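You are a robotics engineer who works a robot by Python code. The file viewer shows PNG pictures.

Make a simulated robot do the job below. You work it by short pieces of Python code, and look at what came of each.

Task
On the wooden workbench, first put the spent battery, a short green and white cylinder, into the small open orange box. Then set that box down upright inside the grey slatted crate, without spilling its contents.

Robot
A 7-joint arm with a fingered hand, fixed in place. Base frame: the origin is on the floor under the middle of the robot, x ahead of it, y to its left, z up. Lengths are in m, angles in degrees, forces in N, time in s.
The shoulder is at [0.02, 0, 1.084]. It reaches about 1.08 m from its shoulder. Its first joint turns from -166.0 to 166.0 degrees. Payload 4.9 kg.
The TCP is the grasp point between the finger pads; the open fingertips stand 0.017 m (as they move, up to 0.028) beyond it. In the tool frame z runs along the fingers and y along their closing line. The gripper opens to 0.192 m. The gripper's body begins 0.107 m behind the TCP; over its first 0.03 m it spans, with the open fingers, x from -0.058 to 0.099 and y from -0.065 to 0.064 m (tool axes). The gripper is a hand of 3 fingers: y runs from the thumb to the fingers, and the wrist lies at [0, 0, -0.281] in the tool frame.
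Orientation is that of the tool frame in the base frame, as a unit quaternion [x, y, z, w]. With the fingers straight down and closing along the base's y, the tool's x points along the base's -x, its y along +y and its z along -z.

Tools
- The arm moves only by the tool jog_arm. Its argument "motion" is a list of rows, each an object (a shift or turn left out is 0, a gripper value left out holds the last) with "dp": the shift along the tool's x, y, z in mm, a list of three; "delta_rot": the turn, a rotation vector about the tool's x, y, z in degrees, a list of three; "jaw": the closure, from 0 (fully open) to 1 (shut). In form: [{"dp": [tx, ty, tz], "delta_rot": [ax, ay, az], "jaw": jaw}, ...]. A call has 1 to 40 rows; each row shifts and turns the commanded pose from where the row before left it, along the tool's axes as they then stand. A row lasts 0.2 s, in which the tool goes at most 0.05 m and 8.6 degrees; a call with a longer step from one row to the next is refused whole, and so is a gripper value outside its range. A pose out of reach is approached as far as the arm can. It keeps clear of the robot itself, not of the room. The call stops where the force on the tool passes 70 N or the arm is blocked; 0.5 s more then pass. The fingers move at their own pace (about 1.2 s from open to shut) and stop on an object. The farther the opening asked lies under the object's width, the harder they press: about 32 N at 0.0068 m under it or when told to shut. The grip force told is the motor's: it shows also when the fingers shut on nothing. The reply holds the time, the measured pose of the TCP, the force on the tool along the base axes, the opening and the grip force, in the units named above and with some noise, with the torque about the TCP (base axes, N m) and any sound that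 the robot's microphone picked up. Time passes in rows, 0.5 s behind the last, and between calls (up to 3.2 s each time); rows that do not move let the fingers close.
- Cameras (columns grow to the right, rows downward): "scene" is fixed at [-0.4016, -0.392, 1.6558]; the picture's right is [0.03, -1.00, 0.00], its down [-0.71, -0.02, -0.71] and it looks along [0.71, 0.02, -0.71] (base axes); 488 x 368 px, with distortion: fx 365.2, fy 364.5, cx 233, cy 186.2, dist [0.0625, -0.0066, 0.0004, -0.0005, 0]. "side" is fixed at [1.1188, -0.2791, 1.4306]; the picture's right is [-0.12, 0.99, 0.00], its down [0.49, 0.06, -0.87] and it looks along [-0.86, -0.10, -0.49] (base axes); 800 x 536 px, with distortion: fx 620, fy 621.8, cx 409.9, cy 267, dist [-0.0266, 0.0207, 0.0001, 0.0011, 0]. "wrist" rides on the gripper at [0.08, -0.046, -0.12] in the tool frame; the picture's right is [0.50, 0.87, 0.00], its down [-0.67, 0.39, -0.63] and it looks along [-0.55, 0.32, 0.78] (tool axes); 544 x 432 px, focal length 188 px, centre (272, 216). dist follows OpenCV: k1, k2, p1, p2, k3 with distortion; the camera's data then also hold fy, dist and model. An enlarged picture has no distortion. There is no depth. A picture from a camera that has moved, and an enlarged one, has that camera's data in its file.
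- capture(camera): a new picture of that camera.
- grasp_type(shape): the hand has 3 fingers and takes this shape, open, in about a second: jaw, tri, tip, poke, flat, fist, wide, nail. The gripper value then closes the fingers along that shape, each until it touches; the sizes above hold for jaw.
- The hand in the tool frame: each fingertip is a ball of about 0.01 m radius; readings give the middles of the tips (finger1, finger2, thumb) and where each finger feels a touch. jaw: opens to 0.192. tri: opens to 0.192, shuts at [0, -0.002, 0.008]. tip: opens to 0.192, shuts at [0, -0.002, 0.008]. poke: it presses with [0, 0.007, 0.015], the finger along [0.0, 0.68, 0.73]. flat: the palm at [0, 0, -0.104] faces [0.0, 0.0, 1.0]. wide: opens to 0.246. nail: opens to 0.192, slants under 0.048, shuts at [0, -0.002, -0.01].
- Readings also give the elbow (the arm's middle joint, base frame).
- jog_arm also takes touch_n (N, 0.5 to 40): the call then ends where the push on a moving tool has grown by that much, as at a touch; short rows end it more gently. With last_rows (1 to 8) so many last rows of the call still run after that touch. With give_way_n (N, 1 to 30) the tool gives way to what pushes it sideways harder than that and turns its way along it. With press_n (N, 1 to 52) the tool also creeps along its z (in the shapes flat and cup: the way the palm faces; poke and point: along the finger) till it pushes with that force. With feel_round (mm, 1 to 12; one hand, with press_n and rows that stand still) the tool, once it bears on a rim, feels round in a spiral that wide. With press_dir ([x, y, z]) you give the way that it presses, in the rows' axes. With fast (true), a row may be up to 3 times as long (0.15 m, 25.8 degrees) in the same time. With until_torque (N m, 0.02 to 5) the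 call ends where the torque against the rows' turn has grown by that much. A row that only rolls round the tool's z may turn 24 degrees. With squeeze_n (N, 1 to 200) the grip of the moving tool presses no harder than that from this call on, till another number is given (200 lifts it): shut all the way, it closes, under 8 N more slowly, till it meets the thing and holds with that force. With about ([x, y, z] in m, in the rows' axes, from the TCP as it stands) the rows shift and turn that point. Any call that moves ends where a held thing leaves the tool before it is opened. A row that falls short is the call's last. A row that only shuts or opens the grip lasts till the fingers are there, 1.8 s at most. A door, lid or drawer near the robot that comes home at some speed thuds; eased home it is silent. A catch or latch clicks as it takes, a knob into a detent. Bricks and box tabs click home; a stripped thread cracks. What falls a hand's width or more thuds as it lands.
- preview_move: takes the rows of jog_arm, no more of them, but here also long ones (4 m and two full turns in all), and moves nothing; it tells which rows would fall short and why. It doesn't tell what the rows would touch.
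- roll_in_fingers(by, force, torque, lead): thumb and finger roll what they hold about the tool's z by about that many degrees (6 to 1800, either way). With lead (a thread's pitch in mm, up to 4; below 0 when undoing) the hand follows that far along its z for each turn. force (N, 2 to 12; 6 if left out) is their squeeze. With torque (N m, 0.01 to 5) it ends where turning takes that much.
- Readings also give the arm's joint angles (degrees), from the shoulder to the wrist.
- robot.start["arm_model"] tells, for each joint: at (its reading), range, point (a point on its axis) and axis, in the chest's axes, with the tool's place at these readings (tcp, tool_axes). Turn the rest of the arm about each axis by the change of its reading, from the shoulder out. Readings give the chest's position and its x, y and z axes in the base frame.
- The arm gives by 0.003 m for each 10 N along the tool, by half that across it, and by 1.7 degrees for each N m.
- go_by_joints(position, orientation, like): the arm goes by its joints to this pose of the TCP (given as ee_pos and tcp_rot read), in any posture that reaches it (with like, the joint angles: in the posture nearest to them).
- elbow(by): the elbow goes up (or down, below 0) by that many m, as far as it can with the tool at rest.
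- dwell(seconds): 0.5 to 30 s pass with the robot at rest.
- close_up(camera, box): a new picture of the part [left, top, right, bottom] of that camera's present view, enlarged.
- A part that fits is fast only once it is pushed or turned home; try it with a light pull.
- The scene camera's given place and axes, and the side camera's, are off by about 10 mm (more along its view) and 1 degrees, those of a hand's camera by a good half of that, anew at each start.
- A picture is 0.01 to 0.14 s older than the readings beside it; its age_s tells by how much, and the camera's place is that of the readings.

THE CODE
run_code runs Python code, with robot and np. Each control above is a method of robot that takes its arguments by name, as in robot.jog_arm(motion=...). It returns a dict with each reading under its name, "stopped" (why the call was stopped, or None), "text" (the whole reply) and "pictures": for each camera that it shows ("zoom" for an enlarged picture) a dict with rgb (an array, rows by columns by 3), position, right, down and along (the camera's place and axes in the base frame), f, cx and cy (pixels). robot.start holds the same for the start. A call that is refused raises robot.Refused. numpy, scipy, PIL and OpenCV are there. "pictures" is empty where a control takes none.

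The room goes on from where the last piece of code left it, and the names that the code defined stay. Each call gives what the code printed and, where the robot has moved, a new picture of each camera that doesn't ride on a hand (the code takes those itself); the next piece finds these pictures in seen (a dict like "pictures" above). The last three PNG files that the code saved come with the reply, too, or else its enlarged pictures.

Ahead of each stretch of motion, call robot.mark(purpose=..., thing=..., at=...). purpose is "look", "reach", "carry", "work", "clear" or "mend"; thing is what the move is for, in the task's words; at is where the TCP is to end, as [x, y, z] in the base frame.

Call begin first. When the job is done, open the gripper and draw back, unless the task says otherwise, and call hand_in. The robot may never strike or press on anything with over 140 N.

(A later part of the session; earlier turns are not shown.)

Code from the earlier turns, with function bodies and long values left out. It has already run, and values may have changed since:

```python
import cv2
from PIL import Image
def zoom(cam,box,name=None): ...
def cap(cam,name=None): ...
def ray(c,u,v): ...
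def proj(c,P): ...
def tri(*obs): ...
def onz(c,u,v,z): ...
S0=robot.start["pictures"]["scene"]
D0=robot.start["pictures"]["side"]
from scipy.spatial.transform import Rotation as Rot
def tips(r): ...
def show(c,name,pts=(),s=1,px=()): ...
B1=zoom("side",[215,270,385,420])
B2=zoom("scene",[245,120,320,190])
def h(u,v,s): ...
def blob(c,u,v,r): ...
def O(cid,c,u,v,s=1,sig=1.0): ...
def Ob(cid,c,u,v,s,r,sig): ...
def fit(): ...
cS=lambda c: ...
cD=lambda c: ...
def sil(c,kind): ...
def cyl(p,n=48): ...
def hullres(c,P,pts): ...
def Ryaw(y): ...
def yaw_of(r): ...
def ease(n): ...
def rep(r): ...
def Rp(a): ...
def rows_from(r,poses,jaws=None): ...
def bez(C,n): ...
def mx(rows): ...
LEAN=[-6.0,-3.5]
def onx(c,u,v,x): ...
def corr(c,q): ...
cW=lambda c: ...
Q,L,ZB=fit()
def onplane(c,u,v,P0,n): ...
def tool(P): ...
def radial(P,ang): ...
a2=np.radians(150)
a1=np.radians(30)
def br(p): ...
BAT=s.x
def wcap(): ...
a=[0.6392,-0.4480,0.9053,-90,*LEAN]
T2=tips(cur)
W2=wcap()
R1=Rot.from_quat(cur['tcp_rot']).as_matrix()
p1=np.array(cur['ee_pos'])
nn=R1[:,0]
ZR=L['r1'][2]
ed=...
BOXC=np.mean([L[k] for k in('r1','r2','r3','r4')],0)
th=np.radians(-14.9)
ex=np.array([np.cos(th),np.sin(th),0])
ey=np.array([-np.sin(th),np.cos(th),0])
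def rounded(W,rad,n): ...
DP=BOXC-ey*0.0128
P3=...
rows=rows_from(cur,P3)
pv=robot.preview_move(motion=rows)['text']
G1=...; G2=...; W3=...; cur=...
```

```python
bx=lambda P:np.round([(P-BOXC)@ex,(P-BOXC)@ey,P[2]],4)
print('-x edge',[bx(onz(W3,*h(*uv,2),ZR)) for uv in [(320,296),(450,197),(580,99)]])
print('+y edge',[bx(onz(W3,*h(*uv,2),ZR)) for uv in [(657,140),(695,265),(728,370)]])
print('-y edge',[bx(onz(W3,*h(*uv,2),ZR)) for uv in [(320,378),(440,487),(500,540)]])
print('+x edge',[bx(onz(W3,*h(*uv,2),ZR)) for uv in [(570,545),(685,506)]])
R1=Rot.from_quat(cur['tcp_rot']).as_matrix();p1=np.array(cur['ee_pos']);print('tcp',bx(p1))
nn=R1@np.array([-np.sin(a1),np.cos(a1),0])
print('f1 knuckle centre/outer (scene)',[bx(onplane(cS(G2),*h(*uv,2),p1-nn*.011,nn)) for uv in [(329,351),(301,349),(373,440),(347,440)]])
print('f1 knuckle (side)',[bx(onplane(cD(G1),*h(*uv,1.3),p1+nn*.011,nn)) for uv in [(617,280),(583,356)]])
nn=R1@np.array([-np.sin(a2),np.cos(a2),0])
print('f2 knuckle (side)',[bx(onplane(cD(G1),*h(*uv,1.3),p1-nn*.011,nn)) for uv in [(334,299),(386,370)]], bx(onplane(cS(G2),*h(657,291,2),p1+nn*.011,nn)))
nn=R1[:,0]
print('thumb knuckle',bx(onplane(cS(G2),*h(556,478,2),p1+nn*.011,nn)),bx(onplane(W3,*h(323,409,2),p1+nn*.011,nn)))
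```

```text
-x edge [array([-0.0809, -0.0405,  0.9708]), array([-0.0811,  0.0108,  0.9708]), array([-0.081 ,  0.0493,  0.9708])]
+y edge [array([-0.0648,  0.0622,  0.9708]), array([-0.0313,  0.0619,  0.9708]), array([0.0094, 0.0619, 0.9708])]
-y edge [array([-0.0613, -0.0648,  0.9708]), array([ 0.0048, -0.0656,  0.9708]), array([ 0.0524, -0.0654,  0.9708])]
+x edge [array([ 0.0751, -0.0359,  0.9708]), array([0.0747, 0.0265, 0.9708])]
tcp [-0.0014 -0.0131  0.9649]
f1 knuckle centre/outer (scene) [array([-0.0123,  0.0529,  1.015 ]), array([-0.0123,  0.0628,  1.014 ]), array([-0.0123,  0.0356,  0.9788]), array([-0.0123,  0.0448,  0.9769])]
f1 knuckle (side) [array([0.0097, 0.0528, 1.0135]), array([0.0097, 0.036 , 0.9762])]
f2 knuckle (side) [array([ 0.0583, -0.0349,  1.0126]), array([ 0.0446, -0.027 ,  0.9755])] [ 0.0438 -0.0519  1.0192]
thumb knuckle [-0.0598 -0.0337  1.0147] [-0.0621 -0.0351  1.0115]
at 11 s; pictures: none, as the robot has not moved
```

```python
tgt=BOXC-ex*0.0015-ey*0.0143
P4=bez([[*cur['ee_pos'],-74.9,0,0],[tgt[0],tgt[1],0.934,-74.9,0,0]],4)
cur=robot.jog_arm(motion=rows_from(cur,P4));rep(cur)
if cur['stopped'] is None and abs(cur['ft_force'][2])<3.5:
    robot.mark(purpose="clear",thing="spent battery",at=[float(tgt[0]),float(tgt[1]),0.934])
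    cur=robot.jog_arm(motion=[{'jaw':0.77}]);print(cur['text'])
W4=wcap();G1=zoom("side",[190,220,410,420]);G2=zoom("scene",[240,100,330,190])
show(W4,"w",[],2);show(cD(G1),"g1",[],1.3);show(cS(G2),"g2",[],2)
```

```text
stopped None
clock 12.6
ee_pos [0.4394, -0.5154, 0.9352]
tcp_rot [0.606, 0.796, -0.001, 0.002]
ft_force [0.1, 0.0, -1.5]
moment [-0.03, 0.05, -0.01]
width 0.033
grip_force 12.1
fingertips [[0.0227, 0.0135, 0.0074], [-0.0231, 0.0139, 0.0069], [0.0, -0.0215, 0.0063]]
joint angles [44.9, 32.1, 14.2, 65.1, -0.1, 68.3, -60.3]
elbow [0.1988, -0.1758, 1.3338]
yaw -74.56461498648284
clock: 13.7
ee_pos: [0.4395, -0.5155, 0.9351]
tcp_rot: [0.606, 0.796, -0.001, 0.003]
ft_force: [0.7, -0.6, 0.7]
mean force: [-0.01, -0.06, -0.58]
moment: [-0.01, 0.01, -0.01]
width: 0.0451
grip_force: 0.1
shape: jaw
fingertips: [[0.027, 0.0163, 0.007], [-0.0274, 0.0159, 0.008], [-0.0004, -0.0307, 0.0071]]
touch: [-, [-0.0225, 0.0197, 0.0192], -]
joint angles: [45.0, 32.1, 14.2, 65.1, -0.1, 68.3, -60.3]
elbow: [0.1988, -0.1758, 1.3338]
joints allow a turn about the tool's z of: [230.0, -110.0]
chest position: [-0.0003, 0.0006, 1.0837]
chest axes: [[1.0, 0.0004, -0.0001], [-0.0004, 1.0, 0.0], [0.0001, 0.0, 1.0]]
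at 14 s; pictures: scene, side, w.png, g1.png, g2.png
```

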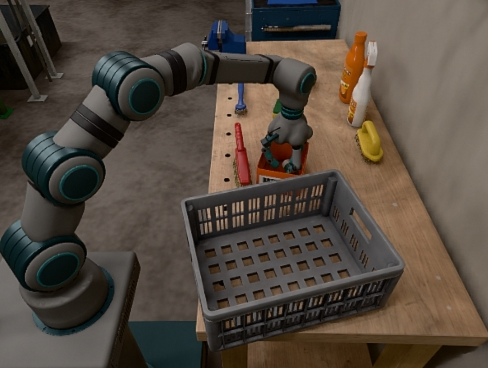

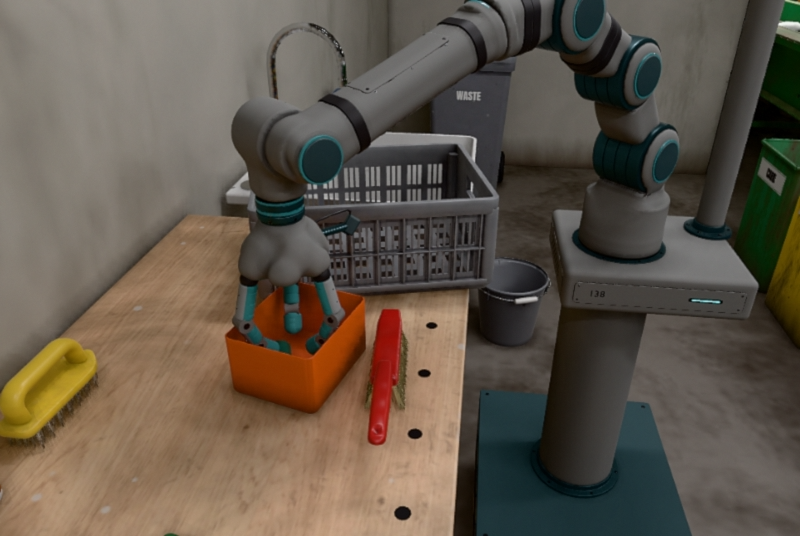

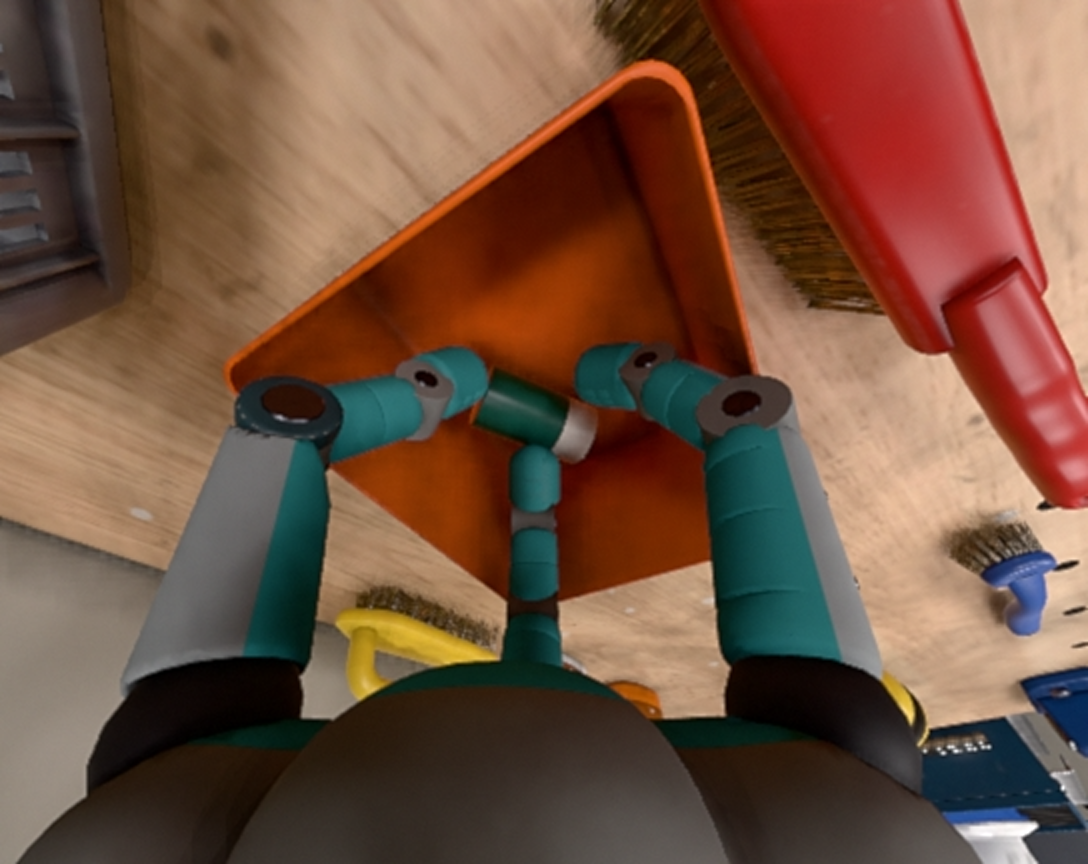

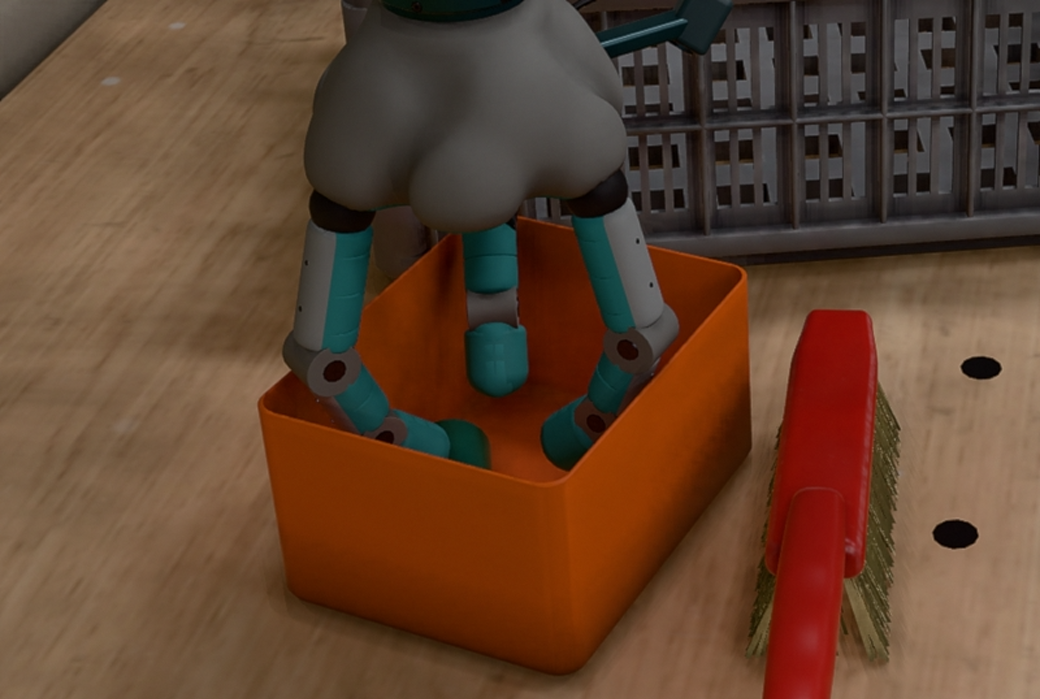

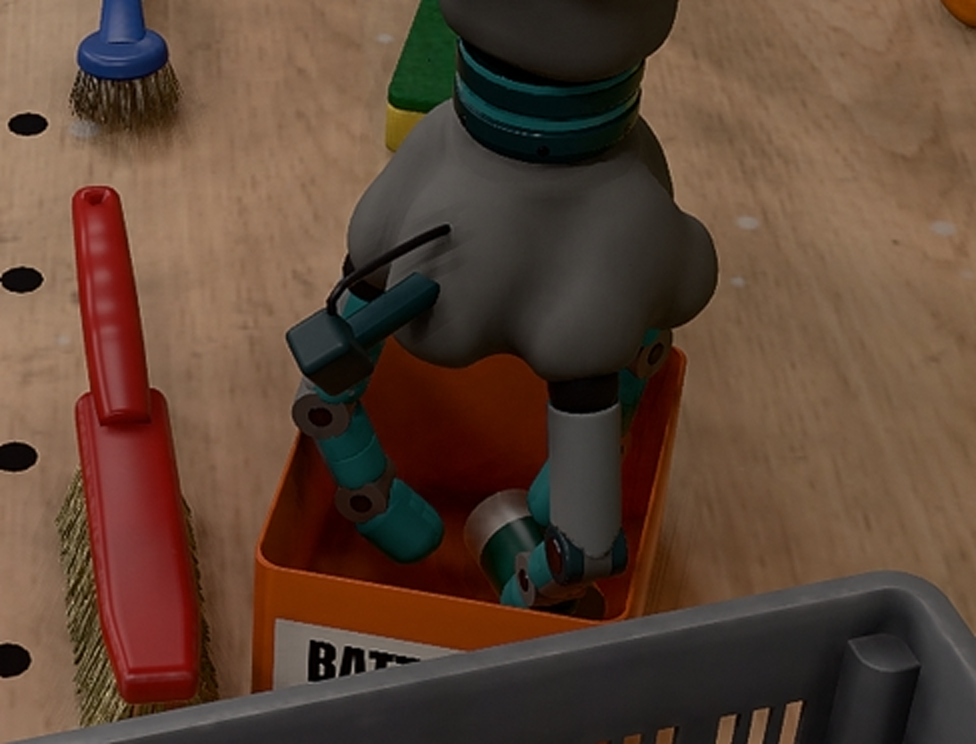

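```python
BC=BOXC-ex*0.0015-ey*0.001
GP=BC-ex*0.002;print(GP)
p=np.array(cur['ee_pos'])
zs=[0.945,0.963,0.984,1.002,1.012,1.016,1.016,1.013,1.006,0.994,0.978,0.964,0.956]
fs=[0,0,0,0.04,0.18,0.40,0.64,0.85,0.97,1,1,1,1]
P5=[[*(p[:2]+(GP[:2]-p[:2])*f),z,-74.7-30.2*f,0,0] for z,f in zip(zs,fs)]
js=[None,None,None,0.0]+[0.0]*9
rows=rows_from(cur,P5,js);mx(rows)
pv=robot.preview_move(motion=rows)['text'];print(pv)
if pv.startswith('every row'):
    robot.mark(purpose="reach",thing="small open orange box",at=[float(GP[0]),float(GP[1]),0.956])
    cur=robot.jog_arm(motion=rows);print(cur['text']);T5=tips(cur);print([bx(t) for t in T5])
    W5=wcap();G1=zoom("side",[190,220,410,420]);G2=zoom("scene",[235,100,335,200])
    show(W5,"w",[],2);show(cD(G1),"g1",[],1.3);show(cS(G2),"g2",[],2)
```

```text
[ 0.4404 -0.5034  0.9708]
max step 21.000000000000018 7.248000000000019
every row is in reach
fingertips at the last pose, as now bent (base frame): [[0.463, -0.482, 0.949], [0.449, -0.534, 0.949], [0.411, -0.496, 0.949]]
clock: 16.8
ee_pos: [0.4424, -0.5036, 0.957]
tcp_rot: [0.793, 0.609, 0.002, -0.001]
ft_force: [-0.4, -0.5, 0.1]
moment: [-0.01, 0.03, 0.0]
width: 0.1899
grip_force: 0.1
shape: jaw
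fingertips: [[0.0918, 0.0532, 0.0071], [-0.0922, 0.0531, 0.0077], [-0.0004, -0.1059, 0.0075]]
joint angles: [44.2, 29.9, 14.0, 65.9, 0.1, 70.3, -29.2]
elbow: [0.1946, -0.17, 1.3433]
joints allow a turn about the tool's z of: [200.0, -140.0]
chest position: [-0.0003, 0.0007, 1.0837]
chest axes: [[1.0, 0.0004, -0.0001], [-0.0004, 1.0, 0.0], [0.0001, 0.0, 1.0]]
[array([0.0518, 0.0911, 0.9503]), array([ 0.0515, -0.0929,  0.9489]), array([-0.1074, -0.0009,  0.9494])]
at 17 s; pictures: scene, side, w.png, g1.png, g2.png
```

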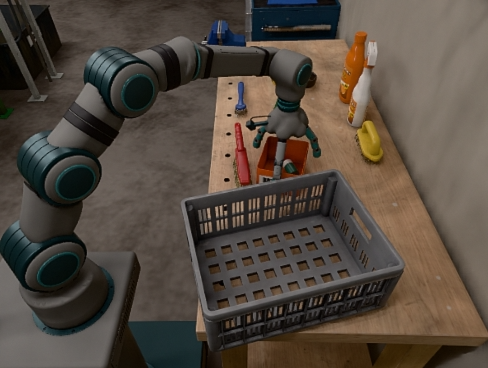

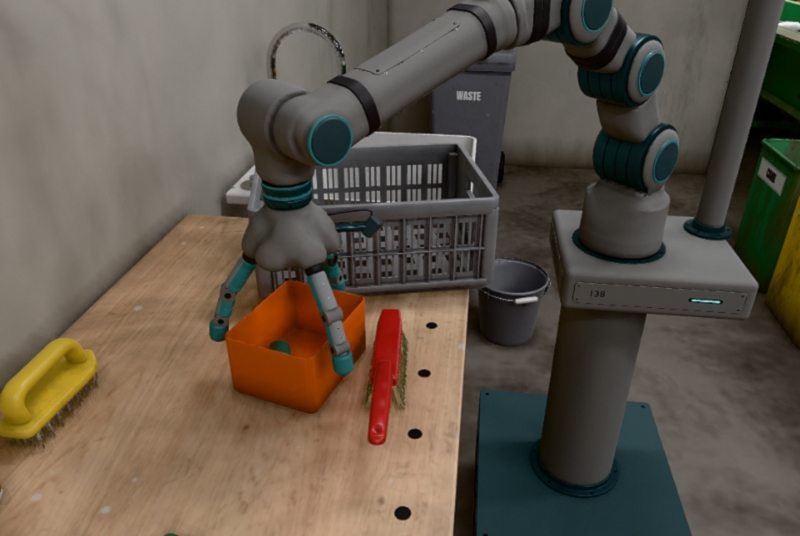

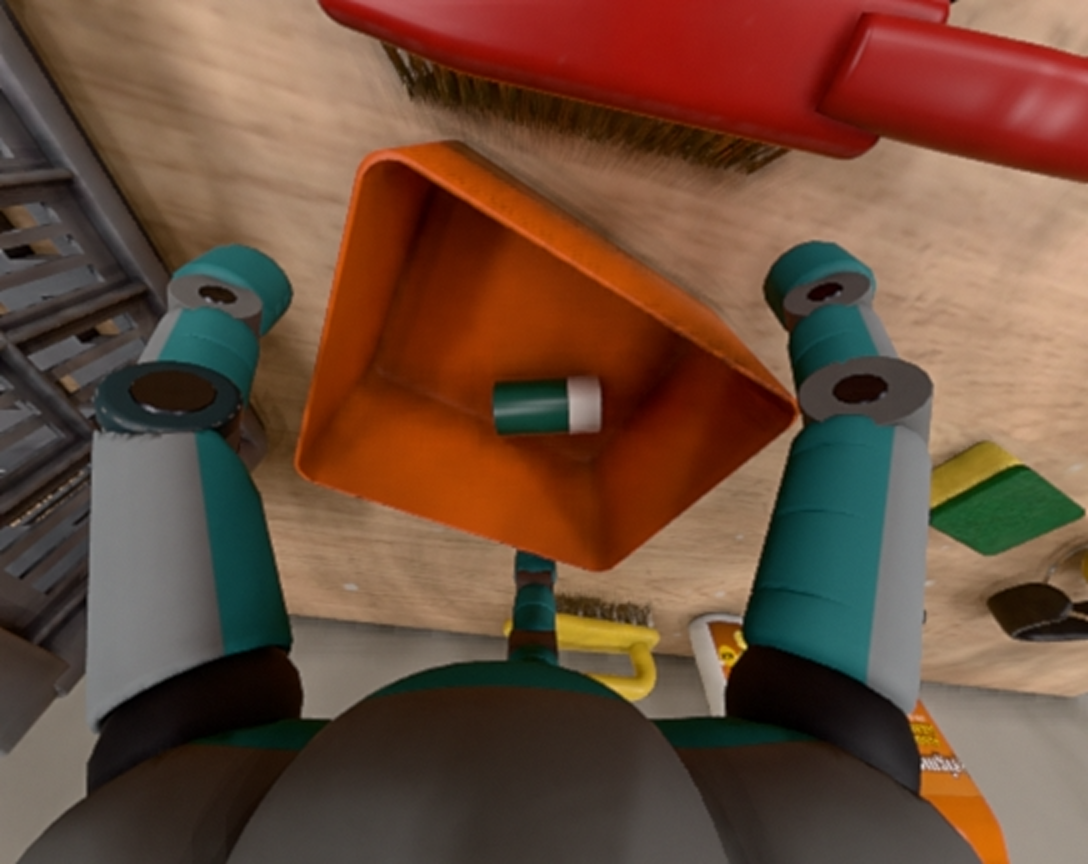

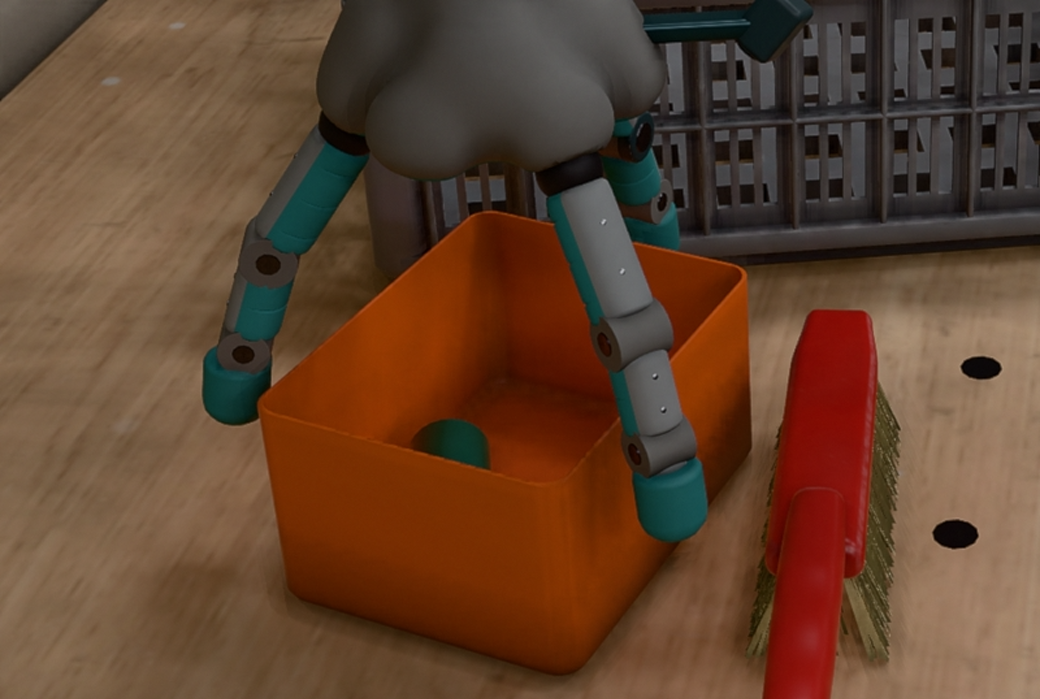

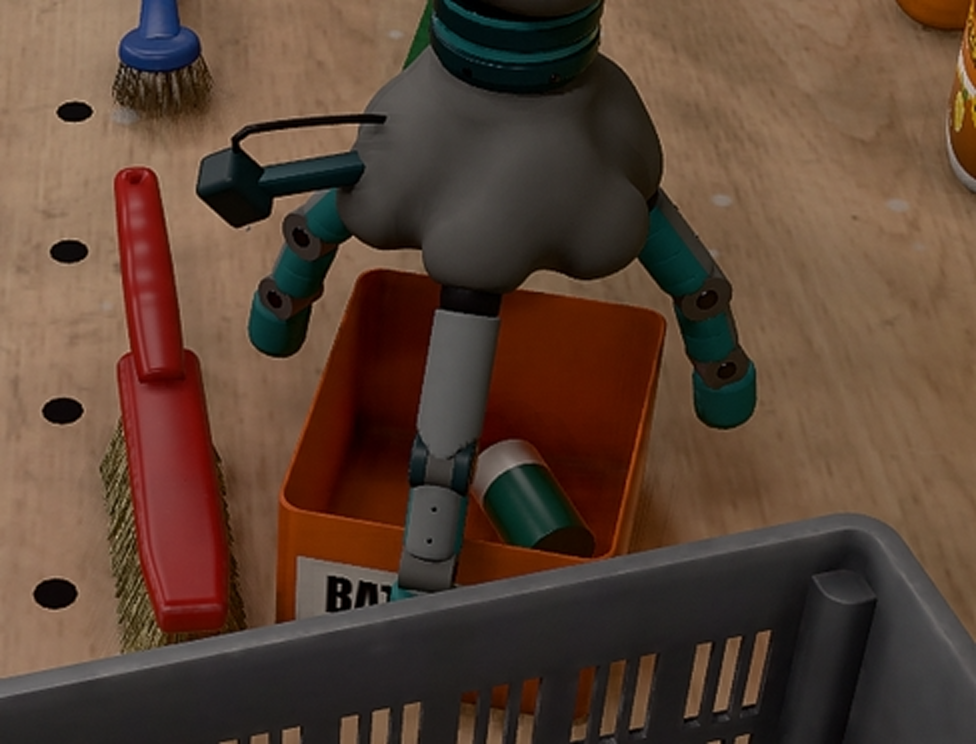

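```python
cur=robot.jog_arm(motion=[{'jaw':1.0},{'jaw':1.0}],squeeze_n=14);print(cur['text']);T5=tips(cur);print([bx(t) for t in T5])
W5=wcap();G1=zoom("side",[190,220,410,420]);C1=zoom("scene",[170,155,420,360])
show(W5,"w",[],2);show(cD(G1),"g1",[],1.3);show(cS(C1),"c1",[],2)
```

```text
clock: 19.3
ee_pos: [0.4423, -0.5035, 0.9572]
tcp_rot: [0.793, 0.609, 0.0, -0.002]
ft_force: [-0.6, 0.8, -1.0]
mean force: [0.02, 0.32, -0.08]
moment: [0.01, 0.05, 0.0]
width: 0.1476
grip_force: 13.6
shape: jaw
fingertips: [[0.0712, 0.0398, 0.008], [-0.073, 0.0406, 0.0078], [0.0002, -0.0853, 0.0081]]
touch: [[0.0637, 0.0399, 0.008], [-0.0662, 0.041, 0.0084], [-0.0005, -0.0784, 0.0069]]
joint angles: [44.2, 29.9, 14.0, 65.9, 0.1, 70.3, -29.2]
elbow: [0.1946, -0.17, 1.3433]
joints allow a turn about the tool's z of: [200.0, -140.0]
chest position: [-0.0003, 0.0007, 1.0837]
chest axes: [[1.0, 0.0004, -0.0001], [-0.0004, 1.0, 0.0], [0.0001, 0.0, 1.0]]
[array([0.0382, 0.0706, 0.9492]), array([ 0.0389, -0.0736,  0.9491]), array([-0.0869, -0.0003,  0.9494])]
at 19 s; pictures: scene, side, w.png, g1.png, c1.png
```

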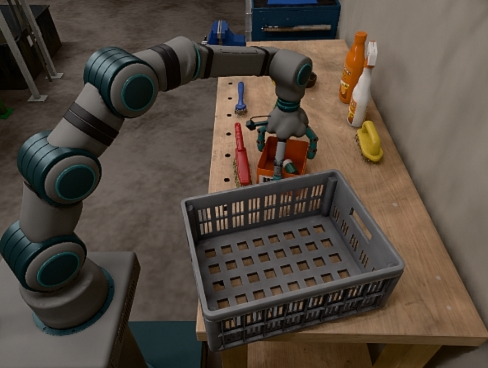

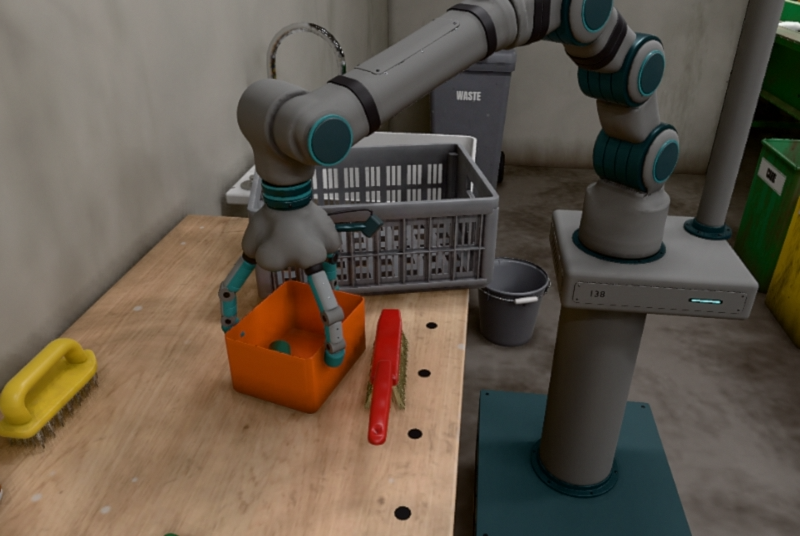

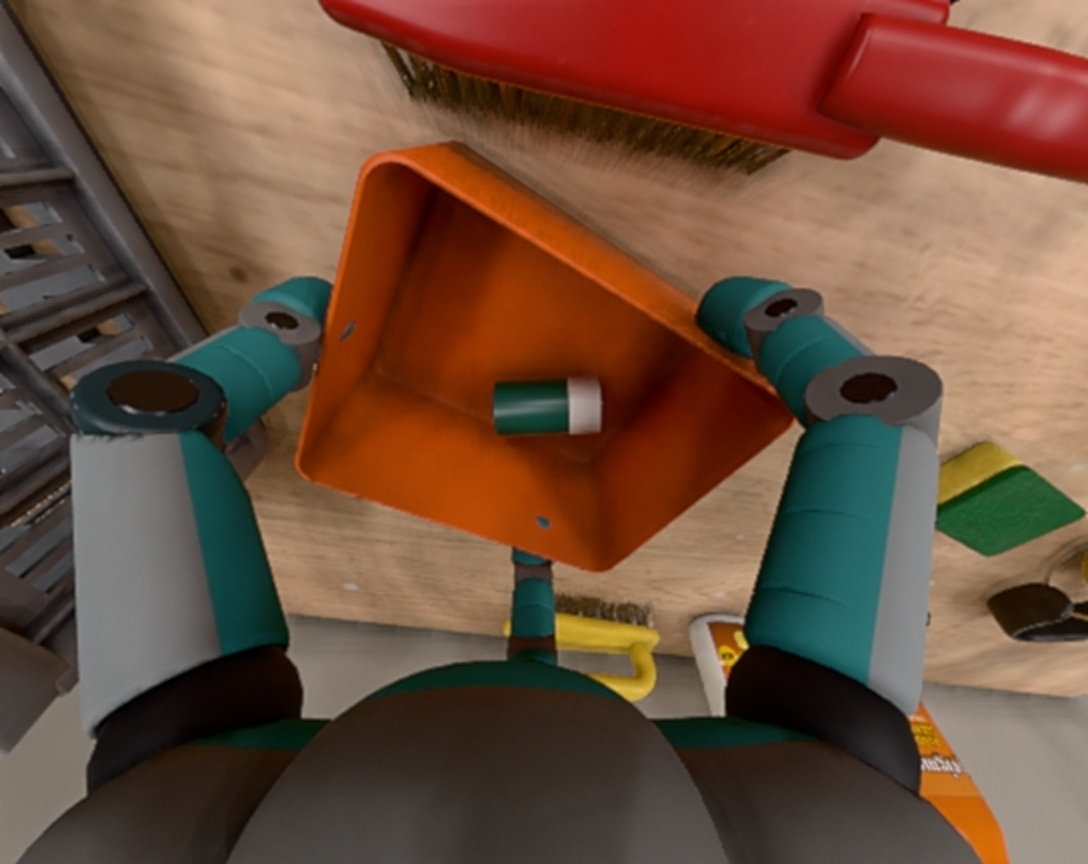

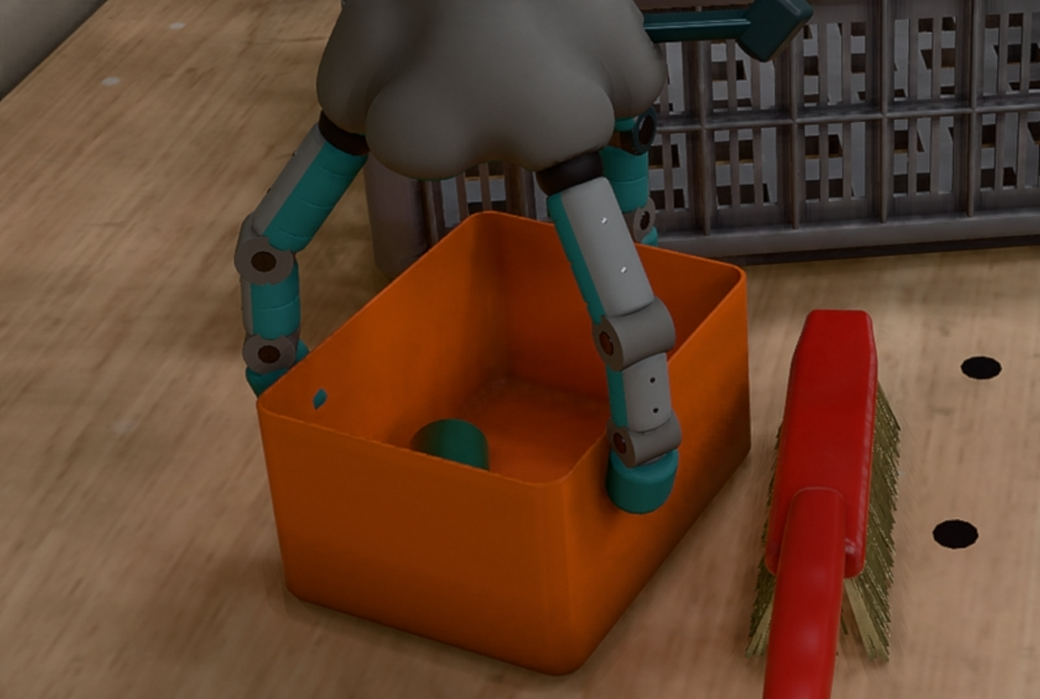

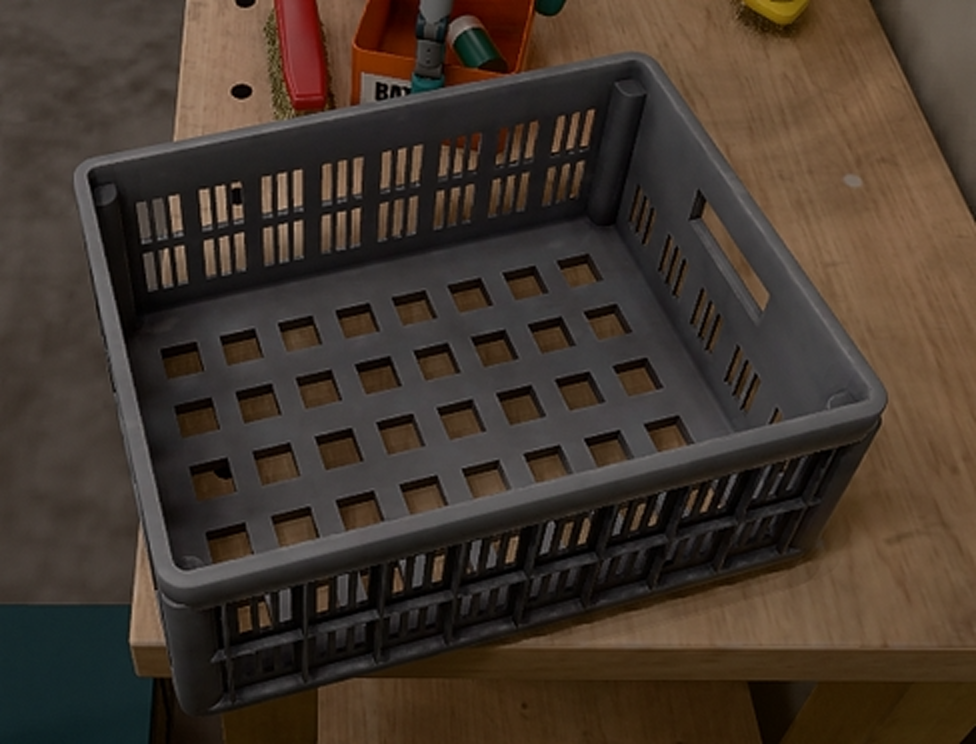

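```python
CC=(L['k1']+L['k3'])/2;d=L['k2']-L['k3'];print(CC,np.degrees(np.arctan2(d[1],d[0])))
print('floor grid centre',[onz(cS(C1),*h(447,393,2),z) for z in (0.885,0.89,0.895)])
p=np.array(cur['ee_pos']);YC=-164.4
PA=bez([[*p,-104.9,0,0],[p[0],p[1],1.03,-104.9,0,0]],6)
def carry(p): return rounded([[*p,-104.9,0,0],[p[0],p[1],1.168,-106,0,0],[CC[0],CC[1]-0.004,1.168,YC,0,0],[CC[0],CC[1]-0.004,0.985,YC,0,0]],[0.09,0.07],26)
pv=robot.preview_move(motion=rows_from(cur,PA+carry(PA[-1][:3])))['text'];print(pv)
if pv.startswith('every row'):
    robot.mark(purpose="carry",thing="small open orange box",at=[float(CC[0]),float(CC[1]-0.004),0.965])
    cur=robot.jog_arm(motion=rows_from(cur,PA));print(cur['text'])
    Wc=wcap();show(Wc,"wa",[],1.5)
    def omask(c):
        a=c['rgb'].astype(int);return (a[...,0]>1.8*a[...,1])&(a[...,1]>1.8*a[...,2])&(a[...,0]>60)&(np.arange(a.shape[0])[:,None]>70)&(np.arange(a.shape[0])[:,None]<290)
    m0,m1=omask(W5),omask(Wc);iou=(m0&m1).sum()/(m0|m1).sum();print('box overlap in hand camera',iou)
    if cur['stopped'] is None and cur['width']>0.143 and iou>0.8:
        PB=carry(np.array(cur['ee_pos']));rows=rows_from(cur,PB);mx(rows)
        cur=robot.jog_arm(motion=rows);print(cur['text'])
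        W6=wcap();C1=zoom("scene",[170,155,420,360]);show(W6,"w",[],2);show(cS(C1),"c1",[],2)
```

```text
[ 0.0974 -0.4679  1.0483] -74.42326537931416
floor grid centre [array([ 0.1297, -0.482 ,  0.885 ]), array([ 0.1264, -0.4814,  0.89  ]), array([ 0.123 , -0.4808,  0.895 ])]
every row is in reach
fingertips at the last pose, as now bent (base frame): [[0.175, -0.491, 0.975], [0.036, -0.531, 0.975], [0.073, -0.39, 0.975]]
clock: 21.0
ee_pos: [0.4396, -0.5039, 1.0279]
tcp_rot: [0.793, 0.609, 0.001, -0.002]
ft_force: [0.1, 0.2, -2.5]
moment: [0.08, 0.03, 0.0]
width: 0.1476
grip_force: 14.1
shape: jaw
fingertips: [[0.0712, 0.0398, 0.008], [-0.073, 0.0406, 0.0078], [-0.0001, -0.0844, 0.0082]]
touch: [[0.0633, 0.0401, 0.0083], [-0.0658, 0.0406, 0.0079], [-0.0006, -0.0772, 0.0073]]
joint angles: [44.3, 28.9, 10.5, 62.5, 0.2, 78.4, -29.3]
elbow: [0.1867, -0.1643, 1.355]
joints allow a turn about the tool's z of: [200.0, -140.0]
chest position: [-0.0003, 0.0006, 1.0837]
chest axes: [[1.0, 0.0004, -0.0001], [-0.0004, 1.0, 0.0001], [0.0001, -0.0001, 1.0]]
box overlap in hand camera 0.8857522417801394
max step 28.340767477845265 4.815354048662493
clock: 26.8
ee_pos: [0.0998, -0.4731, 0.9846]
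tcp_rot: [0.991, 0.136, 0.002, 0.001]
ft_force: [-0.3, 0.3, -2.7]
moment: [-0.01, 0.01, 0.0]
width: 0.148
grip_force: 13.7
shape: jaw
fingertips: [[0.0705, 0.0408, 0.0074], [-0.0735, 0.0416, 0.0077], [0.0003, -0.0823, 0.009]]
touch: [[0.0637, 0.0413, 0.0081], [-0.0661, 0.0421, 0.0087], [-0.0003, -0.0763, 0.008]]
joint angles: [72.5, -3.7, 21.4, 99.7, 0.2, 62.4, 1.8]
elbow: [0.0448, -0.0779, 1.4256]
joints allow a turn about the tool's z of: [170.0, -170.0]
chest position: [-0.0004, 0.0006, 1.0837]
chest axes: [[1.0, 0.0004, 0.0], [-0.0004, 1.0, 0.0001], [0.0, -0.0001, 1.0]]
at 27 s; pictures: scene, side, wa.png, w.png, c1.png
```

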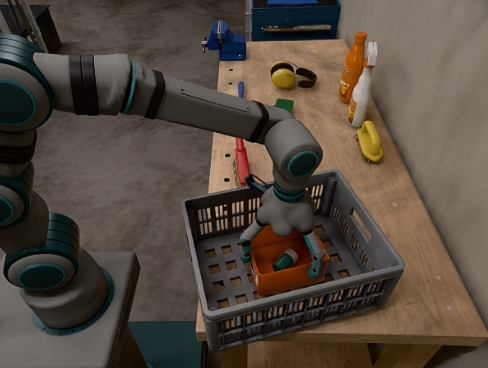

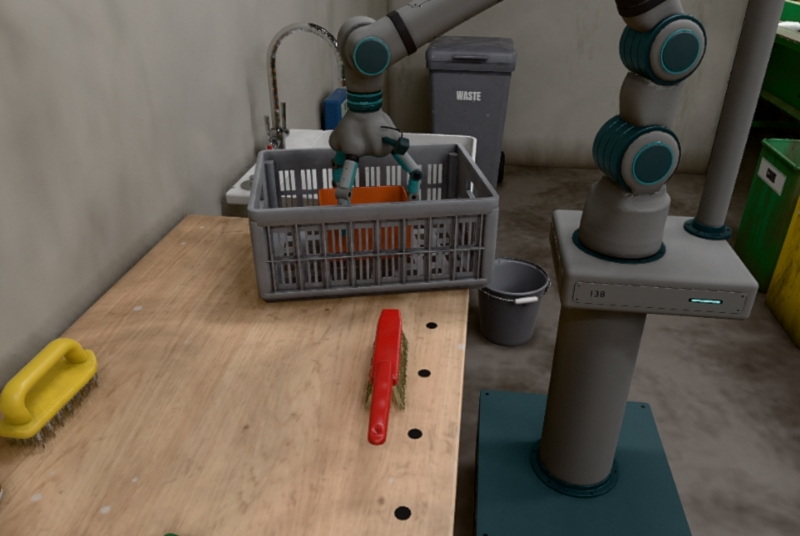

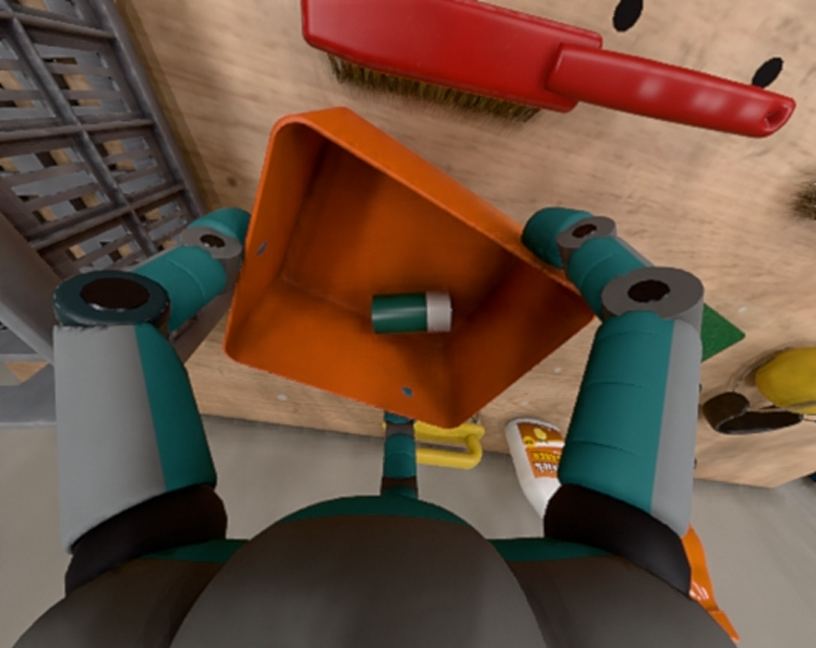

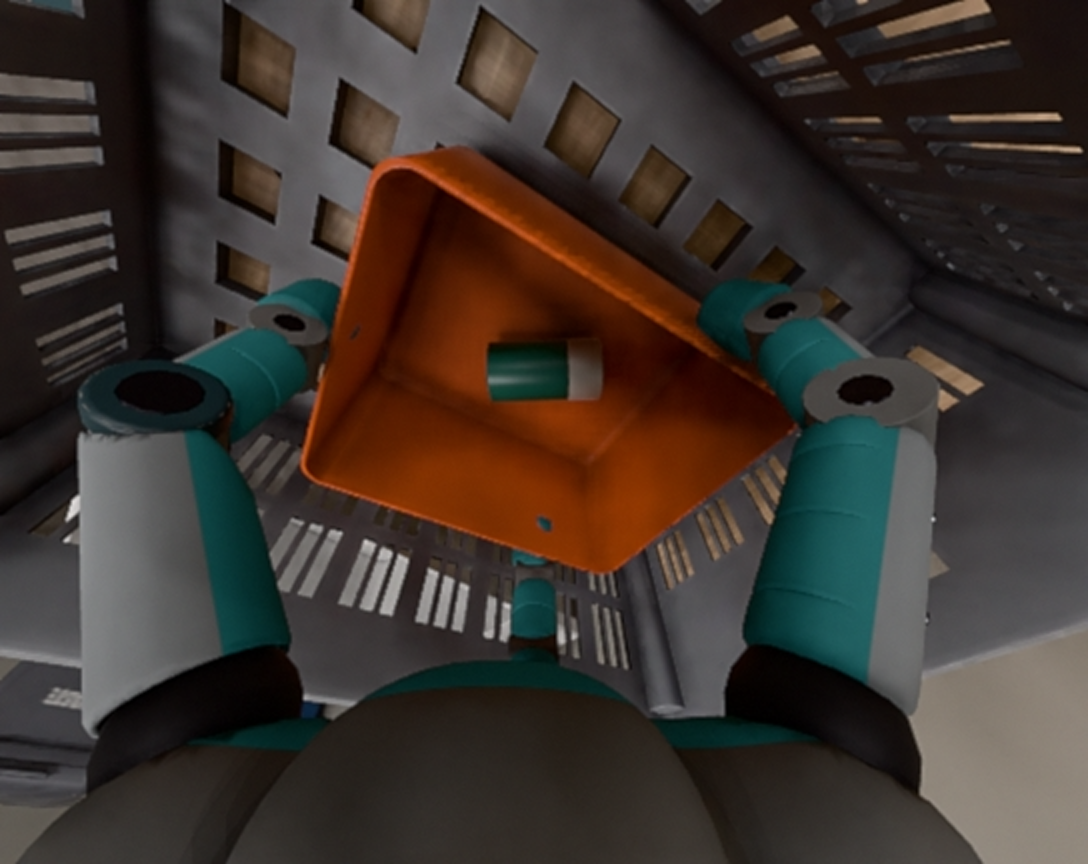

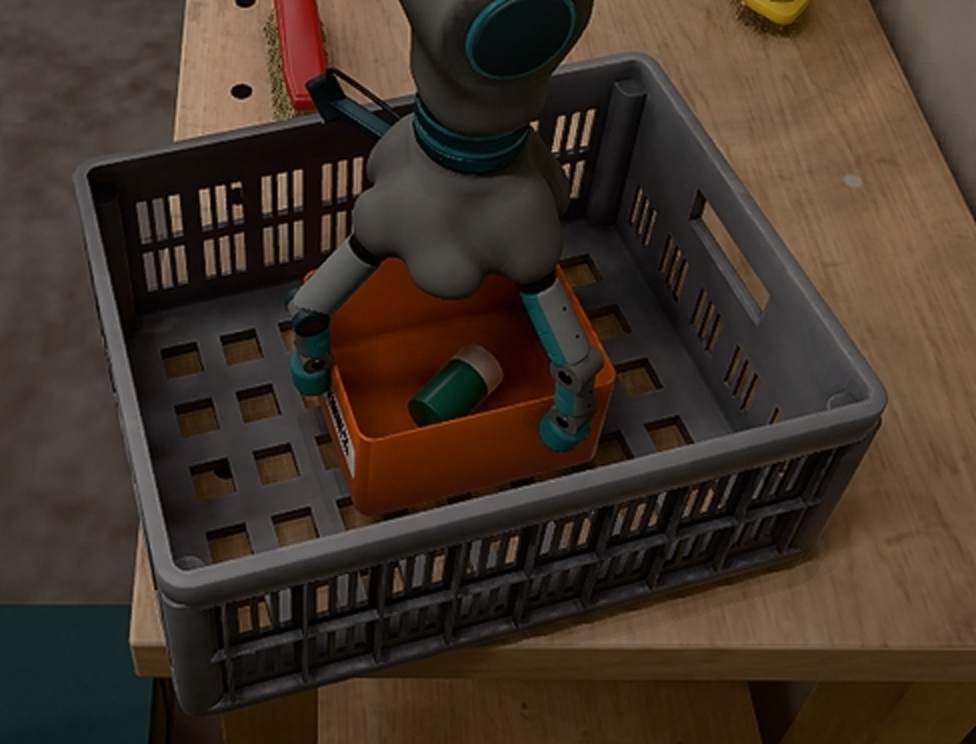

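```python
cur=robot.jog_arm(motion=[{'dp':[0,0,4]}]*3+[{'dp':[0,0,2.5]}]*7,touch_n=2.5);print(cur['text'])
W6=wcap();show(W6,"w",[],2)
```

```text
clock: 28.6
ee_pos: [0.0974, -0.4716, 0.9694]
tcp_rot: [0.991, 0.136, 0.002, 0.0]
ft_force: [0.7, 0.7, -1.2]
moment: [0.06, -0.01, -0.02]
width: 0.1479
grip_force: 14.4
shape: jaw
fingertips: [[0.0705, 0.0408, 0.0074], [-0.0731, 0.043, 0.008], [0.0006, -0.0822, 0.008]]
touch: [[0.0642, 0.0412, 0.0086], [-0.0659, 0.0433, 0.0073], [0.0, -0.0749, 0.0075]]
joint angles: [72.5, -3.1, 22.2, 100.2, 0.2, 60.6, 1.8]
elbow: [0.0477, -0.0821, 1.422]
joints allow a turn about the tool's z of: [170.0, -170.0]
chest position: [-0.0004, 0.0007, 1.0837]
chest axes: [[1.0, 0.0004, 0.0], [-0.0004, 1.0, 0.0], [0.0, 0.0, 1.0]]
stopped in row 7: the force on the tool changed by as much as was asked; the commanded pose now lies on the row's line, as far along as the tool got
at 29 s; pictures: scene, side, w.png
```

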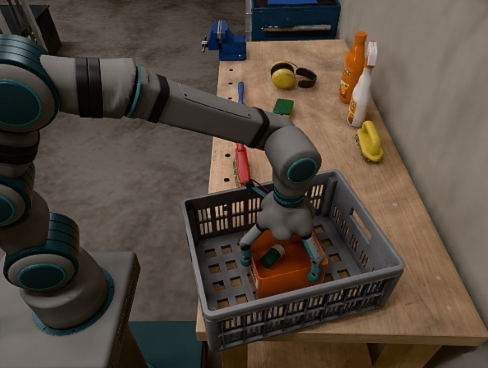

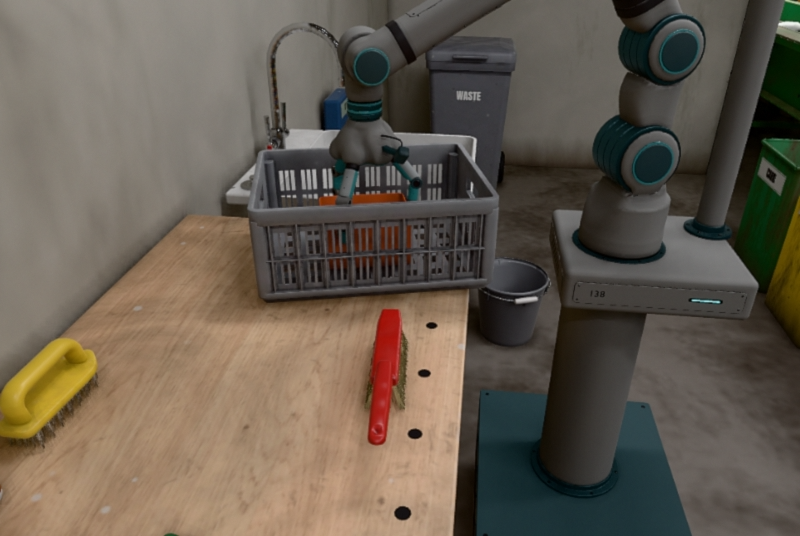

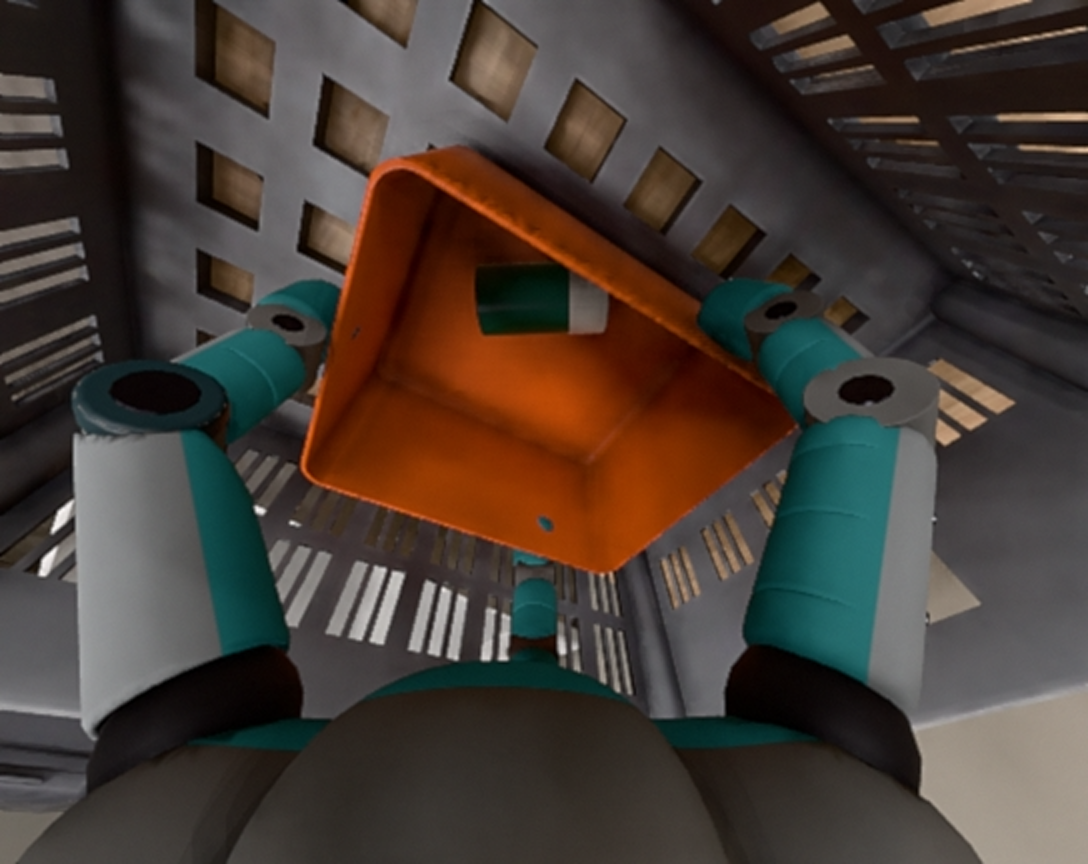

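```python
p=np.array(cur['ee_pos'])
robot.mark(purpose="clear",thing="small open orange box",at=[float(p[0]),float(p[1]),1.17])
P7=bez([[*p,YC,0,0],[p[0],p[1],1.17,YC,0,0]],9)
rows=[{'jaw':0.0}]+rows_from(cur,P7,[0.0]*9)
cur=robot.jog_arm(motion=rows);print(cur['text'])
W7=wcap();C1=zoom("scene",[170,155,420,360]);S1=cap("scene");D1=cap("side")
show(W7,"w",[],2);show(cS(C1),"c1",[],2)
Image.fromarray(np.vstack([np.hstack([S0['rgb'],S1['rgb']]),cv2.resize(np.hstack([D0['rgb'],D1['rgb']]),(976,327),interpolation=cv2.INTER_AREA)])).resize((1464,1042)).save("cmp.png")
```

```text
clock: 32.1
ee_pos: [0.0978, -0.4701, 1.1679]
tcp_rot: [0.991, 0.136, 0.002, 0.002]
ft_force: [0.7, -0.1, -0.1]
moment: [-0.02, -0.02, -0.01]
width: 0.1918
grip_force: 0.1
shape: jaw
fingertips: [[0.0919, 0.0527, 0.008], [-0.0927, 0.0525, 0.0075], [-0.0002, -0.1049, 0.0082]]
joint angles: [72.5, -4.1, 11.1, 86.7, 0.2, 86.0, 1.9]
elbow: [0.0367, -0.0471, 1.4391]
joints allow a turn about the tool's z of: [170.0, -170.0]
chest position: [-0.0004, 0.0007, 1.0837]
chest axes: [[1.0, 0.0004, 0.0], [-0.0004, 1.0, 0.0], [0.0, 0.0, 1.0]]
at 32 s; pictures: scene, side, w.png, c1.png, cmp.png
```

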